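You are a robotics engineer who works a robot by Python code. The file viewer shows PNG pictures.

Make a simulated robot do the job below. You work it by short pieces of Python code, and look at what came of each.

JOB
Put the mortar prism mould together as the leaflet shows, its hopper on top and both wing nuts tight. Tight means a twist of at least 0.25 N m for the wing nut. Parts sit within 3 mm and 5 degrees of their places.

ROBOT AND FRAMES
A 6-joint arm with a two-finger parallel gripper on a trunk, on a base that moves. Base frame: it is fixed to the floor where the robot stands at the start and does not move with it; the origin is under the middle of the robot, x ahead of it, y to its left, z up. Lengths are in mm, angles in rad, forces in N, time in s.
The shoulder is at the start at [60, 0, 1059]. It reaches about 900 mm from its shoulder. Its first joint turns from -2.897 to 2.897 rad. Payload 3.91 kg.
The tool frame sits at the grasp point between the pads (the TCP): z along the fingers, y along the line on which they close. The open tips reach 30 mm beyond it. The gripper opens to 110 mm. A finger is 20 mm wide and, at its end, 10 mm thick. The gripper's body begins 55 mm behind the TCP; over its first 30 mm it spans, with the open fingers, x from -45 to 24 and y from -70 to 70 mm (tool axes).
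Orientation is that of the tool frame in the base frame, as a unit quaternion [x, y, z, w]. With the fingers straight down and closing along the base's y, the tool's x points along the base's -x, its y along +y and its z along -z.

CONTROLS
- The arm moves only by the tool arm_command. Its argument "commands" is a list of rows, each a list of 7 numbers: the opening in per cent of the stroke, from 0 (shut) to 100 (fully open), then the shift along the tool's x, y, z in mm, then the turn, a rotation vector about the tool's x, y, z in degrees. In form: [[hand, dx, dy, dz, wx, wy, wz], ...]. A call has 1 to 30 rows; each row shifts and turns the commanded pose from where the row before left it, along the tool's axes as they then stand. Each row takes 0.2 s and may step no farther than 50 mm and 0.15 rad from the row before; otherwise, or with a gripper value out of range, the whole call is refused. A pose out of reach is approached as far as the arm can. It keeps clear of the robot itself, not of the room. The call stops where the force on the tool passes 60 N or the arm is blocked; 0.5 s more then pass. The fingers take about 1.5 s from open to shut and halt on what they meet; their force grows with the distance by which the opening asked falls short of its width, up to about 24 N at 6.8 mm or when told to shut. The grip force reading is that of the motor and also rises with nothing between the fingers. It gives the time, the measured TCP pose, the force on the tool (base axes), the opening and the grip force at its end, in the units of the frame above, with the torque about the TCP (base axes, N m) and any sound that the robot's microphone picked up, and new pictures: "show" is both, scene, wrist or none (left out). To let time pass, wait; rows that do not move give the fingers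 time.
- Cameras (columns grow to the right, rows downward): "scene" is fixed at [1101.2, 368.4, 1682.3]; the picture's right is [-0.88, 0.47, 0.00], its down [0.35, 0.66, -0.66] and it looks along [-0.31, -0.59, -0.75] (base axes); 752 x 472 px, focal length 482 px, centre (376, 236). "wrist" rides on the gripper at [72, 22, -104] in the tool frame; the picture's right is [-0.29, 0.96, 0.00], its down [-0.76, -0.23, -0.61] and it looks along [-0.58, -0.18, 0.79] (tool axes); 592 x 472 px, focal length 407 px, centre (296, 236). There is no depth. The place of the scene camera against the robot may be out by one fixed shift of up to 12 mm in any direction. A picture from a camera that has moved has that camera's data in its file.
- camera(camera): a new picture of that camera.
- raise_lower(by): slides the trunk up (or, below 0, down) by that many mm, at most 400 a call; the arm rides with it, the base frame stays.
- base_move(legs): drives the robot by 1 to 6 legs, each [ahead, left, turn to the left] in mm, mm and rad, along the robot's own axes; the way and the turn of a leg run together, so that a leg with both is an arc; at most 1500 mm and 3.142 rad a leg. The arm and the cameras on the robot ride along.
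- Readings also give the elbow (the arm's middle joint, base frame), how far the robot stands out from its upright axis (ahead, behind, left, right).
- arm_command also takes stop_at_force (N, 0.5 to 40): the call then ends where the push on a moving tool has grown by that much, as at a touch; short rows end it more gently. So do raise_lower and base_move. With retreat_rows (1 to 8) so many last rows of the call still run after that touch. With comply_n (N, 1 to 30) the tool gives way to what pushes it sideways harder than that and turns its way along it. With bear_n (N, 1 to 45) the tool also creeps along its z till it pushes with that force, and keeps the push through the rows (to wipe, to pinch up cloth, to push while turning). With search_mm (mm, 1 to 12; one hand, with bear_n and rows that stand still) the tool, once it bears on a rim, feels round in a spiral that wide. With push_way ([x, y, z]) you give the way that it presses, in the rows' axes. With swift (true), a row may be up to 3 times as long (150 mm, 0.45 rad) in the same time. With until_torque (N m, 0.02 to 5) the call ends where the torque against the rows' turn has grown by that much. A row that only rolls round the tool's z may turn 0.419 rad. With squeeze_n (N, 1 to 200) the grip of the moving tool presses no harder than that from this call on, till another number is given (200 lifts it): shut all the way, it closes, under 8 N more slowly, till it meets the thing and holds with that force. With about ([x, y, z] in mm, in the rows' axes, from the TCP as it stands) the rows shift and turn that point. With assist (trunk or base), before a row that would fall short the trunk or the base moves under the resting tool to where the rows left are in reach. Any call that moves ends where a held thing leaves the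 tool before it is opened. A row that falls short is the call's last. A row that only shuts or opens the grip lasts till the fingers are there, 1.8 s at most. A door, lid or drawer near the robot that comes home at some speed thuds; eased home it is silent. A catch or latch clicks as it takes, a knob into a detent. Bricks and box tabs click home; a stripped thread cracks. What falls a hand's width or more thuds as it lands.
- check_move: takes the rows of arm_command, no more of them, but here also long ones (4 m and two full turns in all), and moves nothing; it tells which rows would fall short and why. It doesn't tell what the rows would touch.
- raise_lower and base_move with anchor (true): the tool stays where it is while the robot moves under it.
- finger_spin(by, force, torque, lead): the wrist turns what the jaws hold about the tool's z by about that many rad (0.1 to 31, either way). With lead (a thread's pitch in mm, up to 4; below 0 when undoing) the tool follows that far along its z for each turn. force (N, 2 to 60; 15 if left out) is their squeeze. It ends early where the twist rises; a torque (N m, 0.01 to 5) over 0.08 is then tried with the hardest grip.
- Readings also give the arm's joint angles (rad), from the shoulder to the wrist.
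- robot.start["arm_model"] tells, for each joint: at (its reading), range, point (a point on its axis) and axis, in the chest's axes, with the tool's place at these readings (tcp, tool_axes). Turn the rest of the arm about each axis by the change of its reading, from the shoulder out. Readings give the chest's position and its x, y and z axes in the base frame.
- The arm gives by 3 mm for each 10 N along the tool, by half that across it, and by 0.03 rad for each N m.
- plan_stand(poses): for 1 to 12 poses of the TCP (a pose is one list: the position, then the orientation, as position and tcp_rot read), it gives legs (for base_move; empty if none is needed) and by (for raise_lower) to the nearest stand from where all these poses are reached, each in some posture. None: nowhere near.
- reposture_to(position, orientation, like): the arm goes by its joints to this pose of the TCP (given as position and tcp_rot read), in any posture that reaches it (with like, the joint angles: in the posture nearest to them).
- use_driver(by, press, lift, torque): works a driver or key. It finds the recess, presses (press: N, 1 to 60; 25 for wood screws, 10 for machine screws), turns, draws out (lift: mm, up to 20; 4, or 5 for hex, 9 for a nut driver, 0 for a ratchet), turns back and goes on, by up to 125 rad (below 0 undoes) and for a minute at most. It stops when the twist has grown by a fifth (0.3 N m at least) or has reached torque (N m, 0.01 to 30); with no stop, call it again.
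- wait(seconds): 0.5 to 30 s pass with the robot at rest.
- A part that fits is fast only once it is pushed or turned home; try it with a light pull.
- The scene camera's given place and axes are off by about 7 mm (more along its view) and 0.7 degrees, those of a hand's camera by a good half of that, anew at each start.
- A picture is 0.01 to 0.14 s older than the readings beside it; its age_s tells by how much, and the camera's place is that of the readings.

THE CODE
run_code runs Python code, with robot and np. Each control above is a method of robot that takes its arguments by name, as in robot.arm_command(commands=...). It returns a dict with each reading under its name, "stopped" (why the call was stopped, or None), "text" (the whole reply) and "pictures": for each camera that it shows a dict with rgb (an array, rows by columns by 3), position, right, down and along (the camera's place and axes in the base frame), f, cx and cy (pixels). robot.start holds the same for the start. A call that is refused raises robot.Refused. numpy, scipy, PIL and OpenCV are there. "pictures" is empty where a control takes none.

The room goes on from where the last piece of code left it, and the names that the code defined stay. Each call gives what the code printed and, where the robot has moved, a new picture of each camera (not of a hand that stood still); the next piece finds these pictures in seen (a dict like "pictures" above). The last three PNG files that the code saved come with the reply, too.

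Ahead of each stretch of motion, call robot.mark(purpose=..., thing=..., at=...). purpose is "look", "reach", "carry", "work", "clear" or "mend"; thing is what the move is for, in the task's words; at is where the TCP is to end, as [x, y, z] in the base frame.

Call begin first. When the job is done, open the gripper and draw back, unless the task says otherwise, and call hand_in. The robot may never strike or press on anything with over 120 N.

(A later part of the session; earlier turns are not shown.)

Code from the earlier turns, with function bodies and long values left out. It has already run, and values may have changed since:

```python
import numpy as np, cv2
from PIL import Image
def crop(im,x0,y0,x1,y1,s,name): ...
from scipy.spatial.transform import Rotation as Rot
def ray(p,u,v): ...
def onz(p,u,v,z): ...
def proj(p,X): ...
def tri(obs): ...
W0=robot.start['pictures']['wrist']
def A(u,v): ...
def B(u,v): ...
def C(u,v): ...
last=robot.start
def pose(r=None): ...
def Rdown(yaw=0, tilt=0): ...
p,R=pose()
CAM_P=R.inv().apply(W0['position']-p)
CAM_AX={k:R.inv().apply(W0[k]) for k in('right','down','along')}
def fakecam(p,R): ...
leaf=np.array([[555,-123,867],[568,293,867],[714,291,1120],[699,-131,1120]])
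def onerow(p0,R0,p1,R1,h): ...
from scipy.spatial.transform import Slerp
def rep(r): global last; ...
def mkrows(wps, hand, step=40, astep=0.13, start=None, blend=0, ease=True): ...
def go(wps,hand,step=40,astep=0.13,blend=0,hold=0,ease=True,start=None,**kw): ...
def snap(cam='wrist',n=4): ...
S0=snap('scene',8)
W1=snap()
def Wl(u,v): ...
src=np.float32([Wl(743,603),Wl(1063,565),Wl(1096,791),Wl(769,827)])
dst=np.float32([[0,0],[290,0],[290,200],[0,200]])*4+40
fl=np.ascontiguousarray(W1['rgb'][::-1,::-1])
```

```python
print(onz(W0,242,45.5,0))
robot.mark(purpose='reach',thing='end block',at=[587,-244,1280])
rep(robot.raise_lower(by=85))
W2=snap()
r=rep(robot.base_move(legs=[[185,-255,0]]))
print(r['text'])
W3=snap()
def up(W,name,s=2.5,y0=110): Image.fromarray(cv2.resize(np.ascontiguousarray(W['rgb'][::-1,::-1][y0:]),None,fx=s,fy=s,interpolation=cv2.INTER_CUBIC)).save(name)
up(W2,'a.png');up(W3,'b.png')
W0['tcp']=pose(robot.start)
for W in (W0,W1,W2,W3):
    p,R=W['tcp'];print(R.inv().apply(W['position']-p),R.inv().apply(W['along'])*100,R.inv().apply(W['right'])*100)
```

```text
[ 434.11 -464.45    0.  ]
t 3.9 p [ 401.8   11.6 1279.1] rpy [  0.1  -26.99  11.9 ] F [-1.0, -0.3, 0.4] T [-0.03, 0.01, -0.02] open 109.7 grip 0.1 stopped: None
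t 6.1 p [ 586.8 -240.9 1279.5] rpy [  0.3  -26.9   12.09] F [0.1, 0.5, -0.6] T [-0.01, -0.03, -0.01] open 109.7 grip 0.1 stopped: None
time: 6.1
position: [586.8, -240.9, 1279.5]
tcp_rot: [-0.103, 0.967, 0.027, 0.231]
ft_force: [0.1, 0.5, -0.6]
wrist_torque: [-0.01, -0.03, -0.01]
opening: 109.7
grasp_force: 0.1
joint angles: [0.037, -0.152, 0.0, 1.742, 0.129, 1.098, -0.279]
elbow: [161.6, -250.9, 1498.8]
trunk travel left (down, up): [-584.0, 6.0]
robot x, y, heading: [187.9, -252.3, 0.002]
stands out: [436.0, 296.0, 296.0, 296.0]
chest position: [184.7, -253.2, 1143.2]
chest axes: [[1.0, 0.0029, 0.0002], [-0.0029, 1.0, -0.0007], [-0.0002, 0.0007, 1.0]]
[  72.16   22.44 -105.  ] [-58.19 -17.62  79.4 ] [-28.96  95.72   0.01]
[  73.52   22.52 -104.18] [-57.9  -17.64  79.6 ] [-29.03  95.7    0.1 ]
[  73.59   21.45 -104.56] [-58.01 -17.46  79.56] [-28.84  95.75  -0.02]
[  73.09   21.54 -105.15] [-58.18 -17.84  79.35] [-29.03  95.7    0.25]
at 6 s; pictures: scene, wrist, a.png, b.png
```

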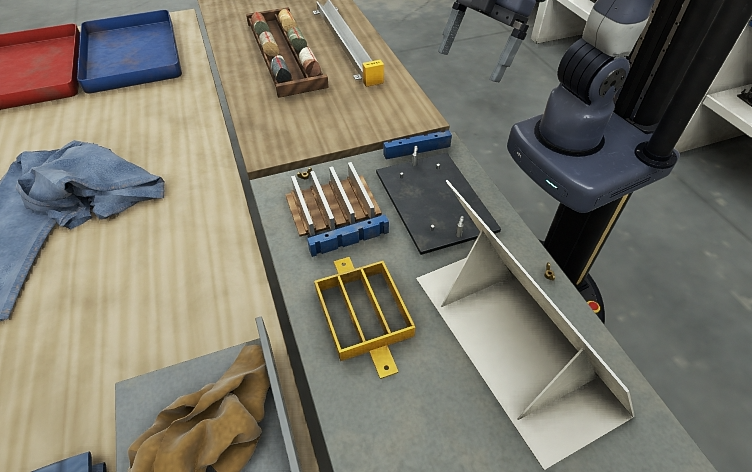

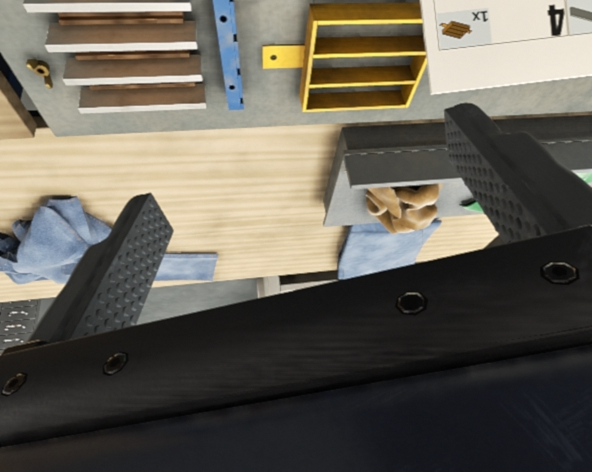

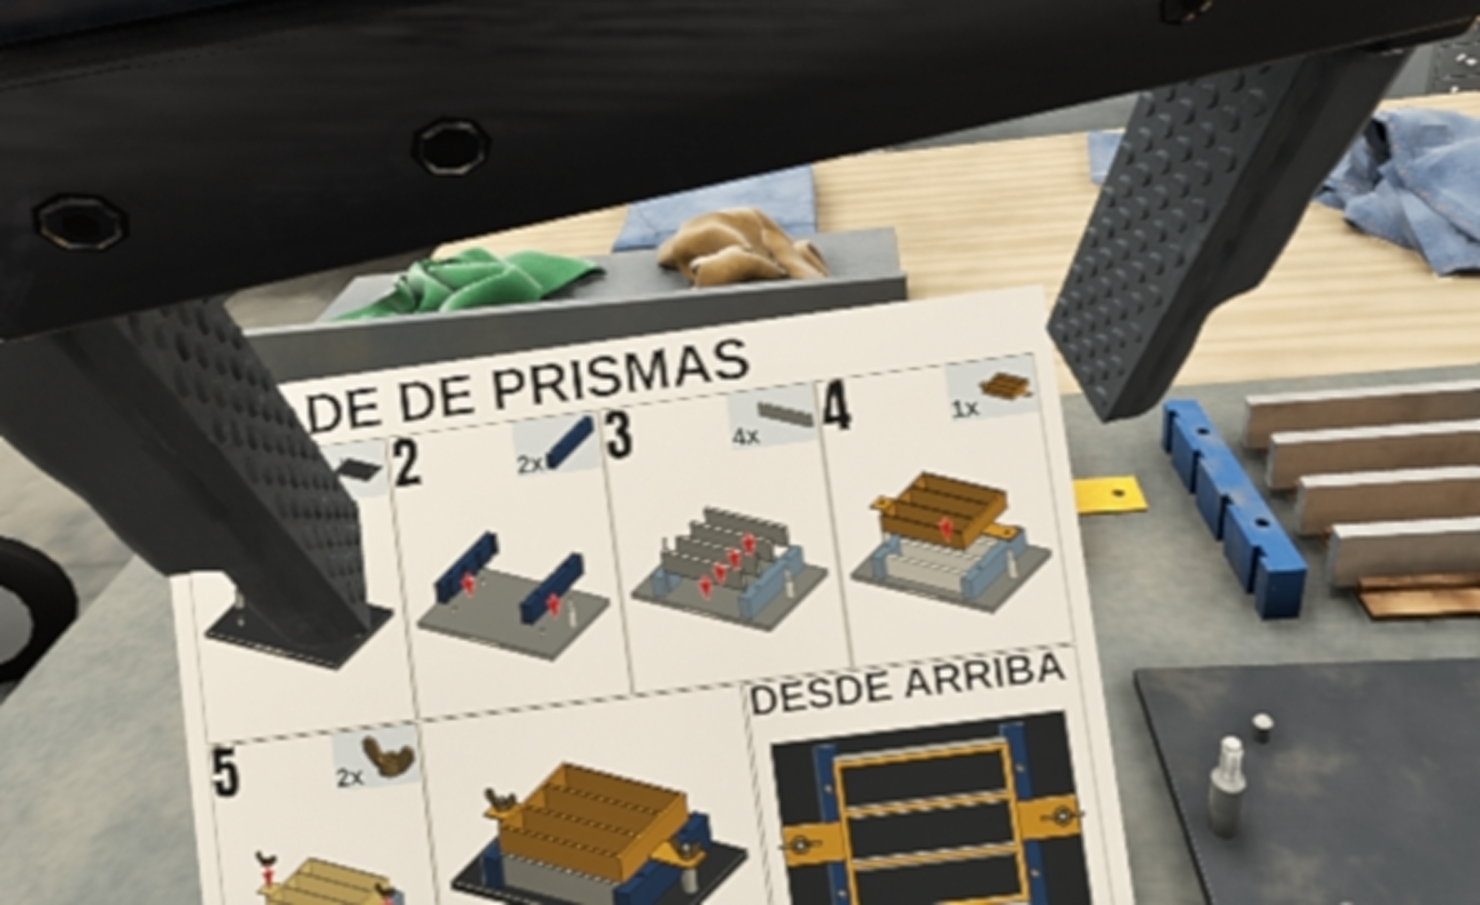

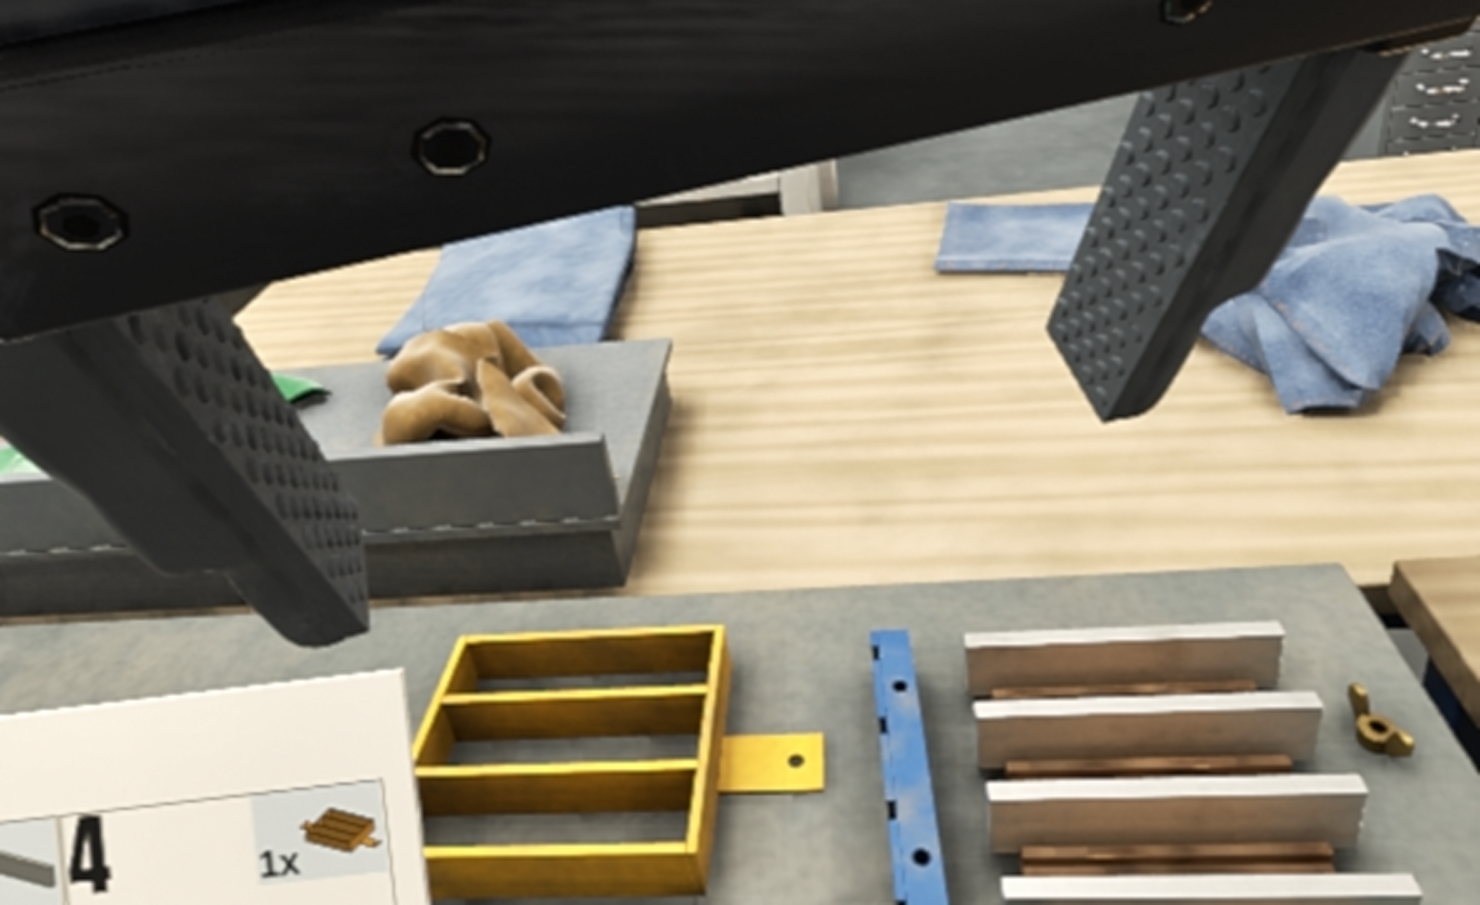

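```python
def plate_pts(c,yaw,z0):
    Rz=Rot.from_euler('z',yaw,degrees=True)
    L=[(-50,-94.5,14),(50,-94.5,14),(50,94.5,14),(-50,94.5,14),(0,-130,60),(0,130,60),(-100,-145,0),(100,-145,0),(100,145,0),(-100,145,0)]
    return Rz.apply(L)+[c[0],c[1],z0]
PP=plate_pts((583,-309),-8.1,873)
print(proj(fakecam((510,-335,1100),Rdown(-4,0)),PP).round().tolist())
robot.mark(purpose='reach',thing='end block',at=[522,-494,905])
go([((510,-335,1100),Rdown(-4,0))],100)
W4=snap(); up(W4,'a.png')
```

```text
[[227.0, 97.0], [262.0, 202.0], [473.0, 162.0], [478.0, 38.0], [196.0, 190.0], [552.0, 118.0], [144.0, 40.0], [229.0, 243.0], [521.0, 191.0], [554.0, -66.0]]
t 7.9 p [ 510.2 -335.8 1100.7] rpy [ 0.23  0.01 -4.01] F [0.6, -0.2, -1.0] T [-0.01, 0.02, 0.0] open 109.7 grip 0.1 stopped: None
    ["joints allow a turn about the tool's z of: [3.142, -2.793]"]
at 8 s; pictures: scene, wrist, a.png
```

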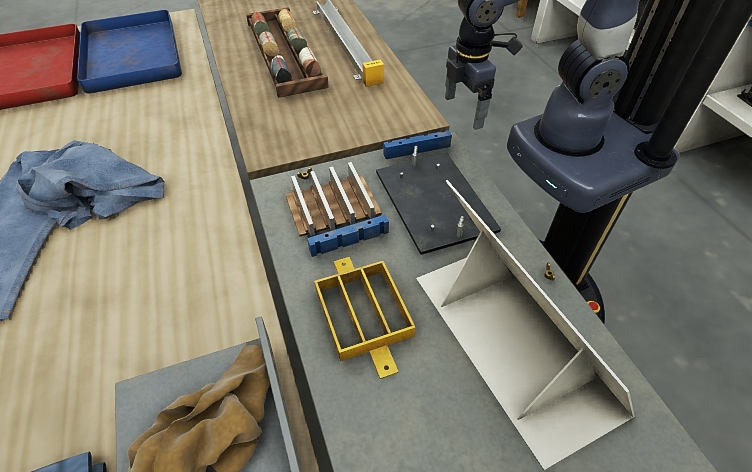

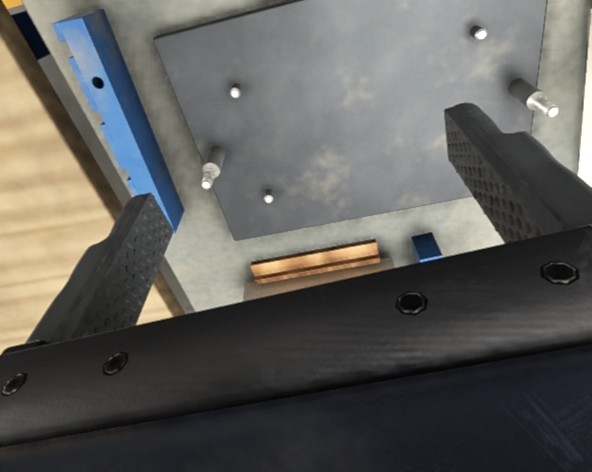

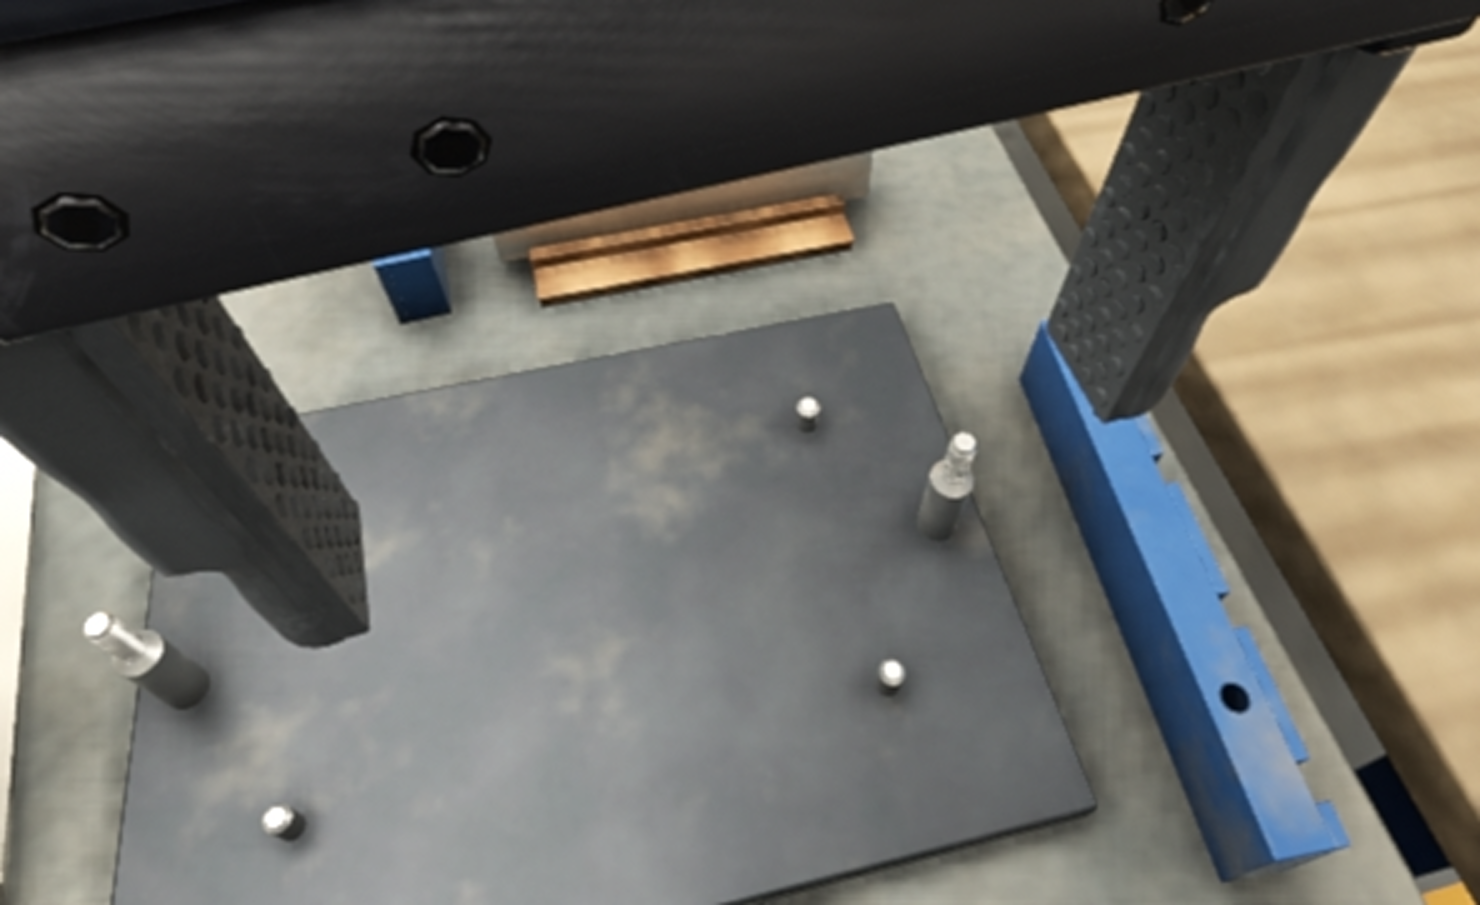

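```python
from scipy.optimize import least_squares
PIC={'S0':S0,'W0':W0,'W1':W1,'W2':W2,'W3':W3,'W4':W4}
OBS=[]
def add(pic,conv,d,s=0.6):
    for k,uv in d.items(): OBS.append((pic,k,np.array(conv(*uv)),s))
I=lambda u,v:(u,v)
# plate names: n/f = near/far, r/l = -y/+y
add('S0',A,dict(c_nr=(888,168),c_nl=(1153,543),c_fl=(755,660),c_fr=(532,248),p_nr=(841,224),p_fr=(657,268),p_fl=(813,531),s_l=(961,485),s_r=(730,134),
   A_hf=(652,113),A_hn=(830,78),B_hf=(284,577),B_hn=(497,512),nut1=(175,270),B_nl=(597,503),B_nr=(580,475),B_fr=(188,590),B_fl=(200,622),A_nl=(908,72),A_fl=(580,137)))
add('S0',B,dict(H_hr=(322,145),H_fr=(145,250),H_nr=(560,125),H_fl=(298,672)))
add('S0',C,dict(L_tr=(138,32)),1.5)
add('W0',lambda u,v:(130+u/3.5-.36,190+v/3.5-.36),dict(c_nr=(229,230),c_nl=(1173,113),p_nr=(417,353)))
add('W1',Wl,dict(c_fl=(1141,555),p_fl=(1276,597),p_nl=(1373,779),s_l=(1245,604),B_hn=(1272,408),B_nl=(1278,453),B_nr=(1319,451),L_br=(1146,832),w4_ln=(1354,414),w1_ln=(1260,298)))
add('W2',Wl,dict(c_fl=(1137,670),p_fl=(1262,721),s_l=(1232,745),B_hn=(1262,522),B_hf=(1203,431),B_nl=(1267,573),B_nr=(1305,571),B_fr=(1193,399),B_fl=(1165,402),H_hr=(1119,493),L_tr=(1042,285),w1_ln=(1250,406),w4_ln=(1338,537)))
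add('W3',Wl,dict(B_hn=(921,857),B_hf=(899,686),B_fr=(907,629),B_fl=(870,631),H_hr=(796,761),H_fr=(724,625),H_nr=(698,853),H_fl=(461,636),L_tr=(402,668),nut1=(1378,727),w1_ln=(966,647)))
add('W4',Wl,dict(c_nr=(1097,805),c_fr=(892,303),p_nr=(892,673),p_fr=(808,407),p_nl=(277,820),s_l=(97,627),s_r=(964,444),A_hn=(1235,697),A_nl=(1274,863),A_nr=(1349,845)))
add('T',Wl,dict(f_mp=(1105,422),f_mm=(1047,327),f_pp=(369,630),f_pm=(358,503)),2.5)
TP=dict(f_mp=(10,-55,30),f_mm=(-10,-55,30),f_pp=(10,55,30),f_pm=(-10,55,30))
def camR(p): return Rot.from_matrix(np.c_[p['right'],p['down'],p['along']])
def nominal():
    Ws=[W for k,W in PIC.items() if k[0]=='W']
    return np.mean([W['tcp'][1].inv().apply(W['position']-W['tcp'][0]) for W in Ws],0),Rot.concatenate([W['tcp'][1].inv()*camR(W) for W in Ws]).mean()
NP,NR=nominal()
def mk(pos,R,ref): 
    M=R.as_matrix(); return dict(position=pos,right=M[:,0],down=M[:,1],along=M[:,2],f=ref['f'],cx=ref['cx']-0.5,cy=ref['cy']-0.5)
def corr(p,d):
    R=camR(p); return mk(p['position']+R.apply(d[:3]),R*Rot.from_rotvec(np.radians(d[3:6])),p)
def toolcam(d):
    return mk(NP+NR.apply(d[:3]),NR*Rot.from_rotvec(np.radians(d[3:6])),W0)
def platemodel(q):
    x,y,z,yaw,pv,ph,sv,sh,hu,hv,pu=q
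    L=dict(p_nr=(-pu,-pv,ph),p_fr=(pu,-pv,ph),p_fl=(pu,pv,ph),p_nl=(-pu,pv,ph),s_r=(0,-sv,sh),s_l=(0,sv,sh),c_nr=(-hu,-hv,0),c_fr=(hu,-hv,0),c_fl=(hu,hv,0),c_nl=(-hu,hv,0))
    Rz=Rot.from_euler('z',yaw,degrees=True).as_matrix()
    return {k:Rz@v+[x,y,z] for k,v in L.items()}
def BA(verbose=True,sp=0.3,sa=0.06):
    global HE,SC,PQ,PT,CAM,TC
    ws=[k for k in PIC if k[0]=='W']
    q0=[583,-309,873,-8.1,94.5,14,130,60,100,145,50]
    names=sorted({o[1] for o in OBS}-set(platemodel(q0))-set(TP))
    names=[n for n in names if sum(o[1]==n for o in OBS)>1]
    X0=[tri([(PIC[o[0]],*o[2]) for o in OBS if o[1]==n])[0] for n in names]
    x0=np.r_[np.zeros(12),q0,np.zeros(6*len(ws)),np.ravel(X0)]
    def un(x):
        cams={w:corr(PIC[w],x[:6]+x[23+6*i:29+6*i]) for i,w in enumerate(ws)}
        cams['S0']=corr(S0,x[6:12]);cams['T']=toolcam(x[:6])
        pts=platemodel(x[12:23]);pts.update(TP);pts.update(zip(names,x[23+6*len(ws):].reshape(-1,3)))
        return cams,pts
    def f(x):
        cams,pts=un(x)
        r=[(proj(cams[o[0]],pts[o[1]])-o[2])/o[3] for o in OBS if o[1] in pts]
        return np.r_[np.ravel(r),x[:3]/3,x[3:6]/0.4,x[6:9]/9,x[9:12]/0.6,(x[23:23+6*len(ws)].reshape(-1,6)/([sp]*3+[sa]*3)).ravel()]
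    s=least_squares(f,x0,loss='soft_l1',f_scale=1.5);x=s.x
    sd=np.sqrt(np.diag(np.linalg.inv(s.jac.T@s.jac)))
    CAM,PT=un(x);HE,SC,PQ=x[:6],x[6:12],x[12:23];TC=CAM['T']
    print('HE',HE,sd[:6]);print('SC',SC,sd[6:12]);print('PQ',PQ,sd[12:23])
    if verbose:
        for n in names: print(n,PT[n])
        print(x[23:23+6*len(ws)].reshape(-1,6))
    for o in OBS:
        if o[1] in PT:
            e=proj(CAM[o[0]],PT[o[1]])-o[2]
            if np.abs(e).max()>1.0: print('res',o[0],o[1],e)
BA()
```

```text
HE [ 0.8   2.28  1.37  0.53 -0.02  0.24] [0.68 0.67 1.07 0.18 0.16 0.11]
SC [-0.91 -1.5  -0.3  -0.43  0.1   0.21] [4.64 4.76 4.66 0.23 0.23 0.19]
PQ [ 583.41 -304.58  868.87   -8.16   93.55   12.85  128.09   57.56   98.42  143.74   50.08] [1.2  0.95 1.67 0.13 0.37 0.68 0.46 0.78 0.4  0.48 0.29]
A_hn [ 473.81 -476.12  898.8 ]
A_nl [ 434.36 -458.39  899.3 ]
B_fl [ 914.97 -283.29  898.64]
B_fr [ 912.81 -303.89  898.37]
B_hf [ 872.71 -291.83  898.23]
B_hn [ 773.53 -282.61  897.73]
B_nl [ 732.   -264.27  897.73]
B_nr [ 729.66 -285.24  896.98]
H_fl [965.55 -29.54 893.15]
H_fr [ 944.45 -196.7   890.88]
H_hr [ 863.84 -229.97  861.63]
H_nr [ 795.76 -178.03  890.91]
L_tr [ 704.07 -123.1  1122.27]
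nut1 [ 828.34 -530.96  869.43]
w1_ln [ 886.84 -332.54  904.75]
w4_ln [ 737.48 -306.92  911.97]
[[-0.15 -0.15  0.06  0.05 -0.06  0.01]
 [-0.07  0.12 -0.03 -0.04 -0.01 -0.03]
 [ 0.11  0.06 -0.02 -0.02  0.02 -0.  ]
 [-0.03 -0.24 -0.04  0.1   0.   -0.  ]
 [ 0.19  0.21 -0.01 -0.04  0.04  0.03]]
res S0 c_nr [-1.14 -0.79]
res T f_mm [1.43 1.51]
res T f_pp [-1.26 -0.8 ]
at 8 s; pictures: none, as the robot has not moved
```

```python
print(onz(CAM['S0'],*A(652,113),899),onz(CAM['S0'],*A(830,78),899))
go([((522.6,-487,965),Rdown(-10.3,0))],42)
W5=snap(); up(W5,'a.png'); PIC['W5']=W5
print(toolcam(HE)['position'],NP)
```

```text
[ 571.85 -494.64  899.  ] [ 473.98 -475.99  899.  ]
t 9.9 p [ 522.1 -489.2  964.1] rpy [  0.    0.  -10.1] F [0.4, 0.2, 0.0] T [0.0, 0.0, 0.01] open 45.9 grip 0.0 stopped: None
    ["joints allow a turn about the tool's z of: [3.491, -2.443]"]
[  70.21   21.63 -104.81] [  72.97   21.63 -104.52]
at 10 s; pictures: scene, wrist, a.png
```

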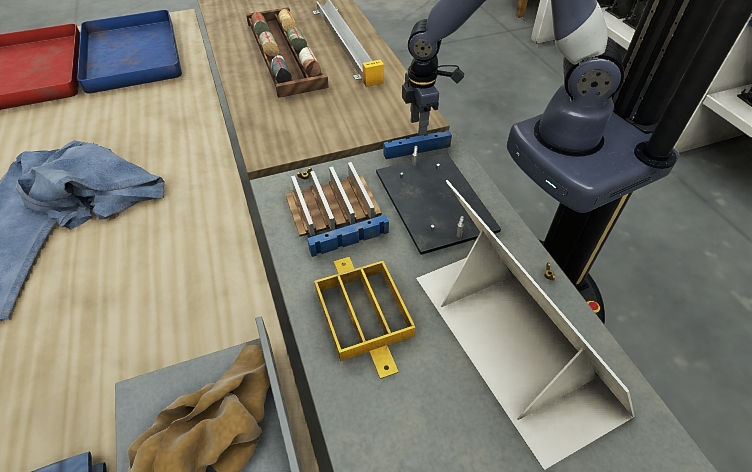

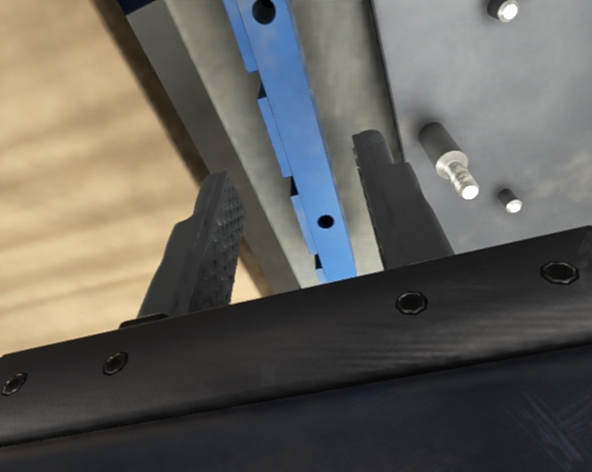

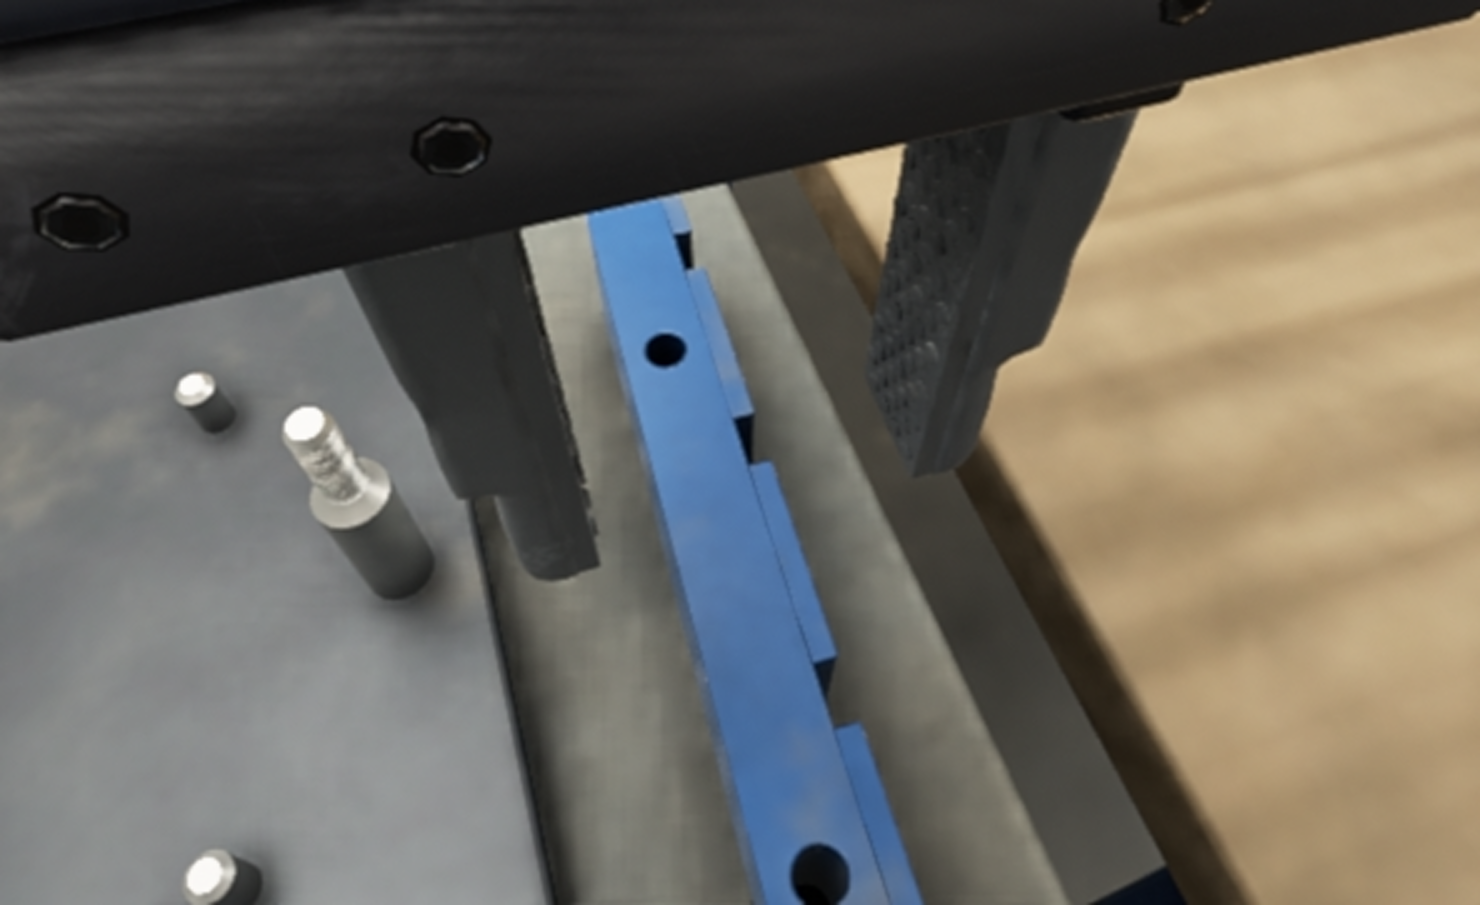

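```python
add('W5',Wl,dict(A_hf=(665.5,350),A_hn=(820,875),p_fr=(194,386),p_nr=(205,876),s_r=(307,423)))
# earlier views showed the centre of the bright cap, about the same point
NP,NR=nominal();BA()
def tcp_cam(W):
    R=camR(W)*NR.inv(); return W['position']-R.apply(NP),R
def rpy(R): return (R*Rdown().inv()).as_euler('xyz',degrees=True)
for k,W in PIC.items():
    if k[0]=='W': print(k,tcp_cam(W)[0],rpy(tcp_cam(W)[1]),W['tcp'][0],rpy(W['tcp'][1]))
zA=(PT['A_hf'][2]+PT['A_hn'][2])/2
cA=(PT['A_hf']+PT['A_hn'])/2;d=PT['A_hf']-PT['A_hn'];yA=np.degrees(np.arctan2(d[1],d[0]));print(cA,yA,np.linalg.norm(d))
RA=Rot.from_euler('z',yA,degrees=True)
for uv in [(589,212),(762,903),(674,235),(691,232),(688,272),(706,269),(733,418),(754,414),(750,465),(772,461),(813,662),(836,657),(836,731),(862,725),(791,877),(850,872)]:
    print(uv,RA.inv().apply(onz(CAM['W5'],*Wl(*uv),zA)-cA))
for uv in [(1274,863),(1349,845)]: print(RA.inv().apply(onz(CAM['W4'],*Wl(*uv),zA)-cA))
crop(W5['rgb'],400,100,560,230,7,'a.png')
crop(snap('scene')['rgb'],370,20,500,180,6,'b.png')
```

```text
HE [ 1.34  2.14  1.49  0.53 -0.17  0.21] [0.6  0.6  1.05 0.14 0.12 0.1 ]
SC [-0.6  -3.19  1.14 -0.47  0.09  0.31] [4.53 4.48 4.5  0.22 0.22 0.18]
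PQ [ 582.96 -305.17  869.01   -8.23   93.36   12.94  128.01   57.52   98.38  143.61   50.1 ] [0.96 0.7  1.46 0.11 0.27 0.64 0.36 0.72 0.36 0.42 0.23]
A_hf [ 570.36 -496.81  897.74]
A_hn [ 473.04 -477.34  897.42]
A_nl [ 433.78 -458.85  899.04]
B_fl [ 914.18 -284.44  899.03]
B_fr [ 912.   -305.01  898.77]
B_hf [ 871.95 -292.89  898.64]
B_hn [ 772.89 -283.5   898.16]
B_nl [ 731.44 -265.2   898.03]
B_nr [ 729.1  -286.17  897.28]
H_fl [965.01 -31.17 893.25]
H_fr [ 943.74 -198.03  891.17]
H_hr [ 863.21 -231.13  861.97]
H_nr [ 795.27 -179.06  891.27]
L_tr [ 703.79 -123.68 1122.35]
nut1 [ 827.45 -531.89  869.79]
w1_ln [ 885.7  -333.48  905.46]
w4_ln [ 736.64 -307.7   912.52]
[[-0.13 -0.15  0.06  0.06 -0.05  0.02]
 [-0.08  0.14 -0.03 -0.05 -0.01 -0.04]
 [ 0.12  0.07 -0.01 -0.03  0.03 -0.  ]
 [-0.06 -0.24 -0.05  0.11 -0.   -0.01]
 [ 0.1   0.16 -0.12 -0.02  0.01  0.05]
 [ 0.09  0.02  0.11 -0.01  0.01 -0.01]]
res S0 c_nr [-1.08 -0.84]
res T f_mm [1.45 1.51]
res T f_pp [-1.39 -0.76]
W0 [ 295.78 -266.39 1108.13] [ 0.03 -0.06  0.13] [ 294.8 -267.3 1107.7] [0.   0.   0.11]
W1 [ 401.12   11.54 1193.68] [  0.14 -26.85  11.87] [ 401.7   10.7 1194.6] [  0.1  -26.99  11.9 ]
W2 [ 401.27   11.6  1278.59] [  0.14 -26.9   12.  ] [ 401.8   11.6 1279.1] [  0.1  -26.99  11.9 ]
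W3 [ 586.61 -241.26 1280.07] [  0.19 -26.95  12.07] [ 586.8 -240.9 1279.5] [  0.3  -26.9   12.09]
W4 [ 510.69 -337.17 1099.79] [ 0.29 -0.02 -4.04] [ 510.2 -335.8 1100.7] [ 0.23  0.01 -4.01]
W5 [ 521.92 -489.49  964.81] [ -0.09  -0.09 -10.12] [ 522.1 -489.2  964.1] [  0.    0.  -10.1]
[ 521.7  -487.08  897.58] -11.31211491518041 99.2561480636883
(589, 212) [92.    7.87  0.  ]
(762, 903) [-50.84   9.35   0.  ]
(674, 235) [79.9  -9.17  0.  ]
(691, 232) [ 79.73 -13.06   0.  ]
(688, 272) [68.63 -9.56  0.  ]
(706, 269) [ 68.38 -13.56   0.  ]
(733, 418) [30.27 -8.99  0.  ]
(754, 414) [ 30.02 -13.22   0.  ]
(750, 465) [19.38 -9.29  0.  ]
(772, 461) [ 19.06 -13.57   0.  ]
(813, 662) [-19.34  -9.03   0.  ]
(836, 657) [-19.6  -13.03   0.  ]
(836, 731) [-30.9  -9.1   0. ]
(862, 725) [-31.17 -13.46   0.  ]
(791, 877) [-48.79   4.22   0.  ]
(850, 872) [-50.58  -4.47   0.  ]
[-91.71   9.82   0.  ]
[-91.16 -12.22   0.  ]
at 10 s; pictures: a.png, b.png
```

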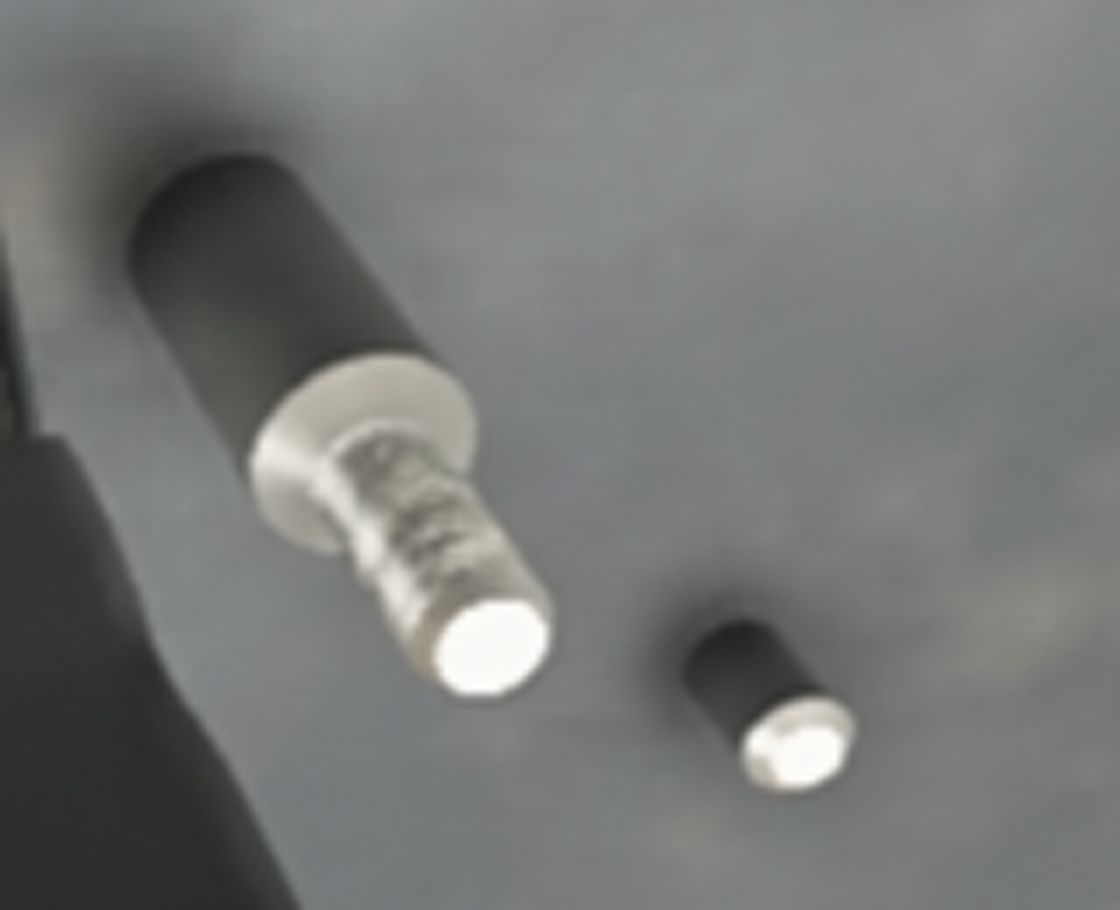

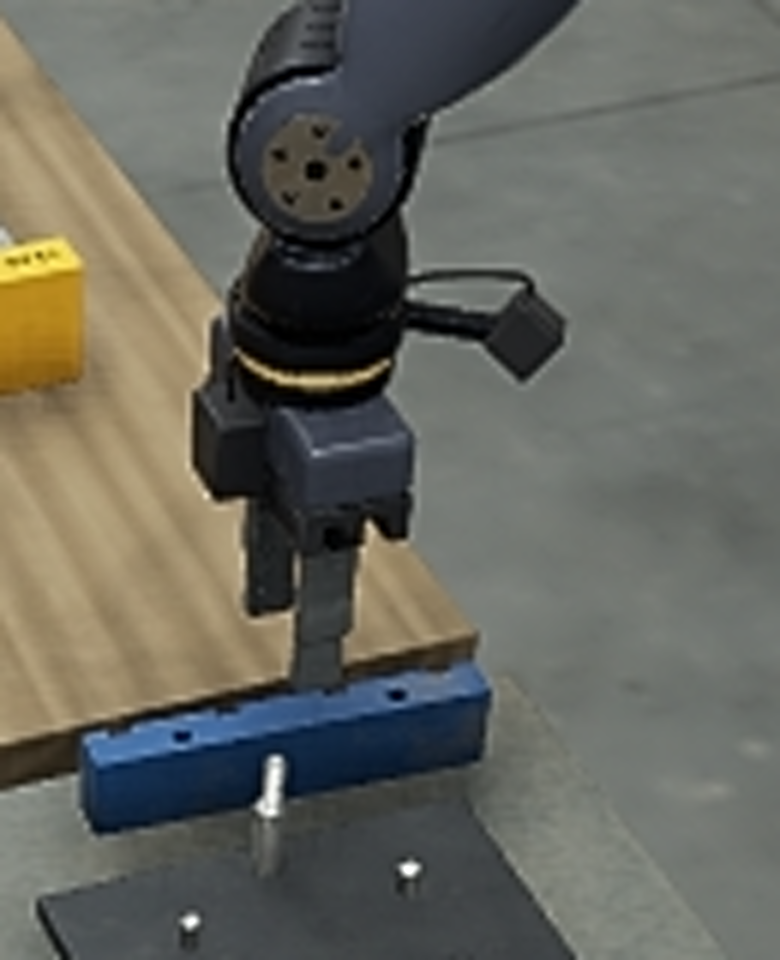

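```python
def onplane(p,u,v,ax,val):
    o,d=ray(p,u,v); return o+d*(val-o[ax])/d[ax]
for uv in [(598,565),(525,570),(497,497),(458,498),(420,415),(345,268),(918,477),(955,470),(997,368),(1040,345),(1077,250),(1138,112)]:
    print(uv,onplane(TC,*Wl(*uv),0,10))
def fuse(W):
    # mean of the two noisy pose sources; rewrites the picture's camera pose
    if 'est' in W: return W
    pc,Rc=tcp_cam(W); pt,Rt=W['tcp']
    p=(pc+pt)/2; R=Rot.concatenate([Rc,Rc,Rt]).mean()
    W['raw']=(pc,Rc); W['est']=(p,R); M=(R*NR).as_matrix()
    W.update(position=p+R.apply(NP),right=M[:,0],down=M[:,1],along=M[:,2]); return W
for k in PIC:
    if k[0]=='W': fuse(PIC[k])
def look(name=None,f='a.png'):
    global CUR
    W=fuse(snap()); CUR=W
    print('est',W['est'][0],rpy(W['est'][1]),'camraw',W['raw'][0])
    if name: PIC[name]=W
    if f: up(W,f)
    return W
robot.mark(purpose='reach',thing='end block',at=[521.3,-489,900])
go([((521.3,-489,900),Rdown(-11.3))],42,step=25,start=W5['est'])
rep(robot.arm_command(commands=[[0,0,0,0,0,0,0]]))
W6=look('W6')
```

```text
(598, 565) [10.   24.04 29.13]
(525, 570) [10.   33.43 24.3 ]
(497, 497) [10.   33.15  3.13]
(458, 498) [10.   37.22  1.  ]
(420, 415) [ 10.    37.03 -17.14]
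(345, 268) [ 10.    37.34 -40.39]
(918, 477) [ 10.   -24.16  30.13]
(955, 470) [ 10.   -30.36  31.36]
(997, 368) [ 10.   -31.24   4.31]
(1040, 345) [ 10.   -36.61   1.4 ]
(1077, 250) [ 10.   -36.31 -17.33]
(1138, 112) [ 10.   -36.86 -37.7 ]
t 11.2 p [ 522.7 -489.1  900.6] rpy [  0.     0.   -11.36] F [-0.1, -0.4, 0.1] T [0.01, 0.0, 0.0] open 45.9 grip 0.0 stopped: None
    ["joints allow a turn about the tool's z of: [3.491, -2.443]"]
t 12.0 p [ 522.8 -489.2  899.5] rpy [  0.     0.   -11.36] F [0.0, -1.5, -0.7] T [0.01, -0.05, 0.01] open 22.0 grip 23.3 stopped: None
    ['mean force: [0.32, -0.53, -0.06]', "joints allow a turn about the tool's z of: [3.491, -2.443]"]
est [ 522.37 -489.06  898.95] [ -0.03   0.05 -11.42] camraw [ 521.95 -488.93  898.4 ]
at 12 s; pictures: scene, wrist, a.png
```

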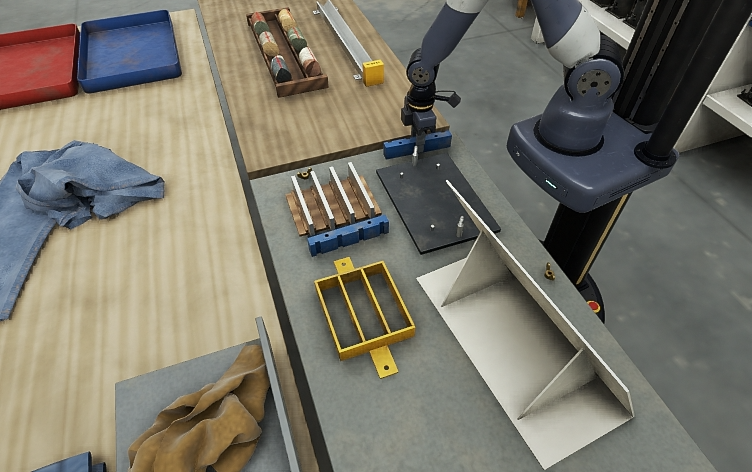

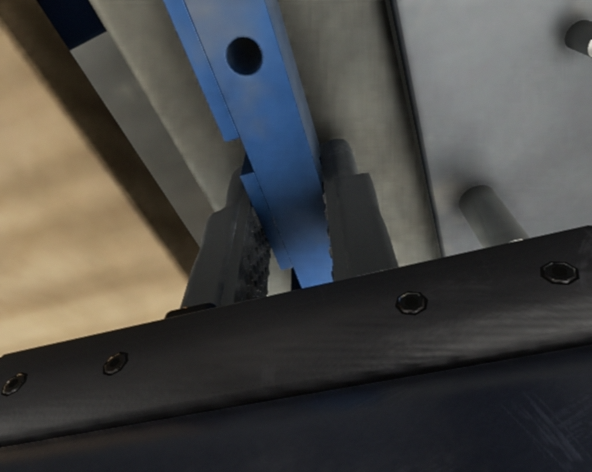

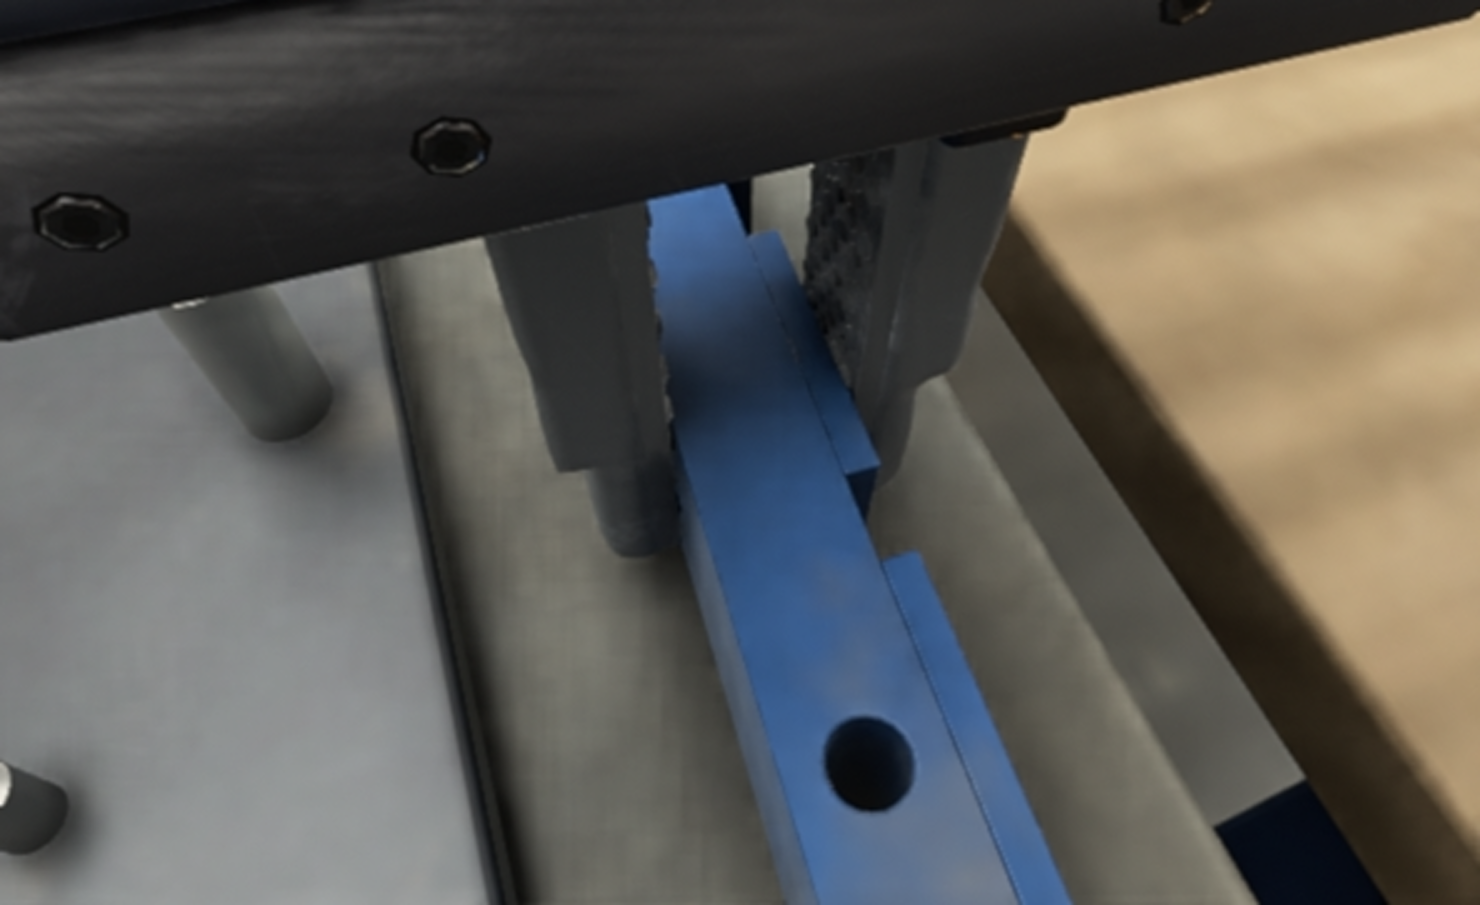

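```python
add('W6',Wl,dict(A_hn=(869.5,763.5)))
BA(False,sp=0.35)
p6,R6=W6['est'];zt_=p6[2]-PT['A_hn'][2]
print(PT['A_hn'],PT['A_hf'],zt_)
for uv in [(869.5,763.5),(819,903),(683,462),(750,238),(776,232),(845,475),(880,464),(884,562),(919,551),(1071,903)]:
    print(uv,onz(TC,*Wl(*uv),zt_))
def PL(u,v,h): return Rot.from_euler('z',PQ[3],degrees=True).apply([u,v,h])+PQ[:3]
tgt=PL(0.7,91,41);print(tgt)
robot.mark(purpose='carry',thing='end block',at=tgt.tolist())
Rp=Rdown(PQ[3])
go([(p6+[0,0,105],R6),(np.r_[tgt[:2],1005],Rp),(np.r_[tgt[:2],975],Rp)],0,step=25,blend=20,start=W6['est'],hold=2)
W7=look('W7')
```

```text
HE [ 0.88  2.24  0.89  0.52 -0.03  0.27] [0.61 0.58 1.06 0.12 0.11 0.1 ]
SC [ 0.03 -2.31  1.04 -0.43  0.1   0.23] [4.5  4.45 4.41 0.22 0.22 0.18]
PQ [ 582.8  -304.44  869.65   -8.21   93.49   13.05  128.21   57.56   98.49  143.65   50.09] [0.95 0.67 1.46 0.11 0.27 0.61 0.36 0.68 0.36 0.42 0.23]
res S0 c_nr [-1.04 -0.82]
res T f_mm [1.93 1.35]
res T f_pp [-1.88 -0.61]
res T f_pm [-1.5   0.23]
[ 472.99 -476.67  898.22] [ 570.21 -496.13  898.25] 0.7275549797483336
(869.5, 763.5) [50.73  2.56  0.73]
(819, 903) [60.49 11.31  0.73]
(683, 462) [13.23 11.29  0.73]
(750, 238) [-17.72  -6.68   0.73]
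(776, 232) [-17.71 -10.46   0.73]
(845, 475) [20.43 -6.3   0.73]
(880, 464) [ 20.29 -10.73   0.73]
(884, 562) [31.74 -6.62  0.73]
(919, 551) [ 31.68 -10.81   0.73]
(1071, 903) [ 67.21 -10.56   0.73]
[ 596.49 -214.47  910.65]
t 16.7 p [ 594.2 -214.1  975.4] rpy [-0.12  0.11 -8.26] F [-0.6, 0.1, -10.6] T [0.0, -0.05, -0.01] open 22.0 grip 23.9 stopped: None
    ['mean force: [0.08, 0.09, -11.87]', "joints allow a turn about the tool's z of: [2.618, -3.142]"]
est [ 594.93 -213.54  975.1 ] [-0.11  0.09 -8.28] camraw [ 595.66 -212.97  974.79]
at 17 s; pictures: scene, wrist, a.png
```

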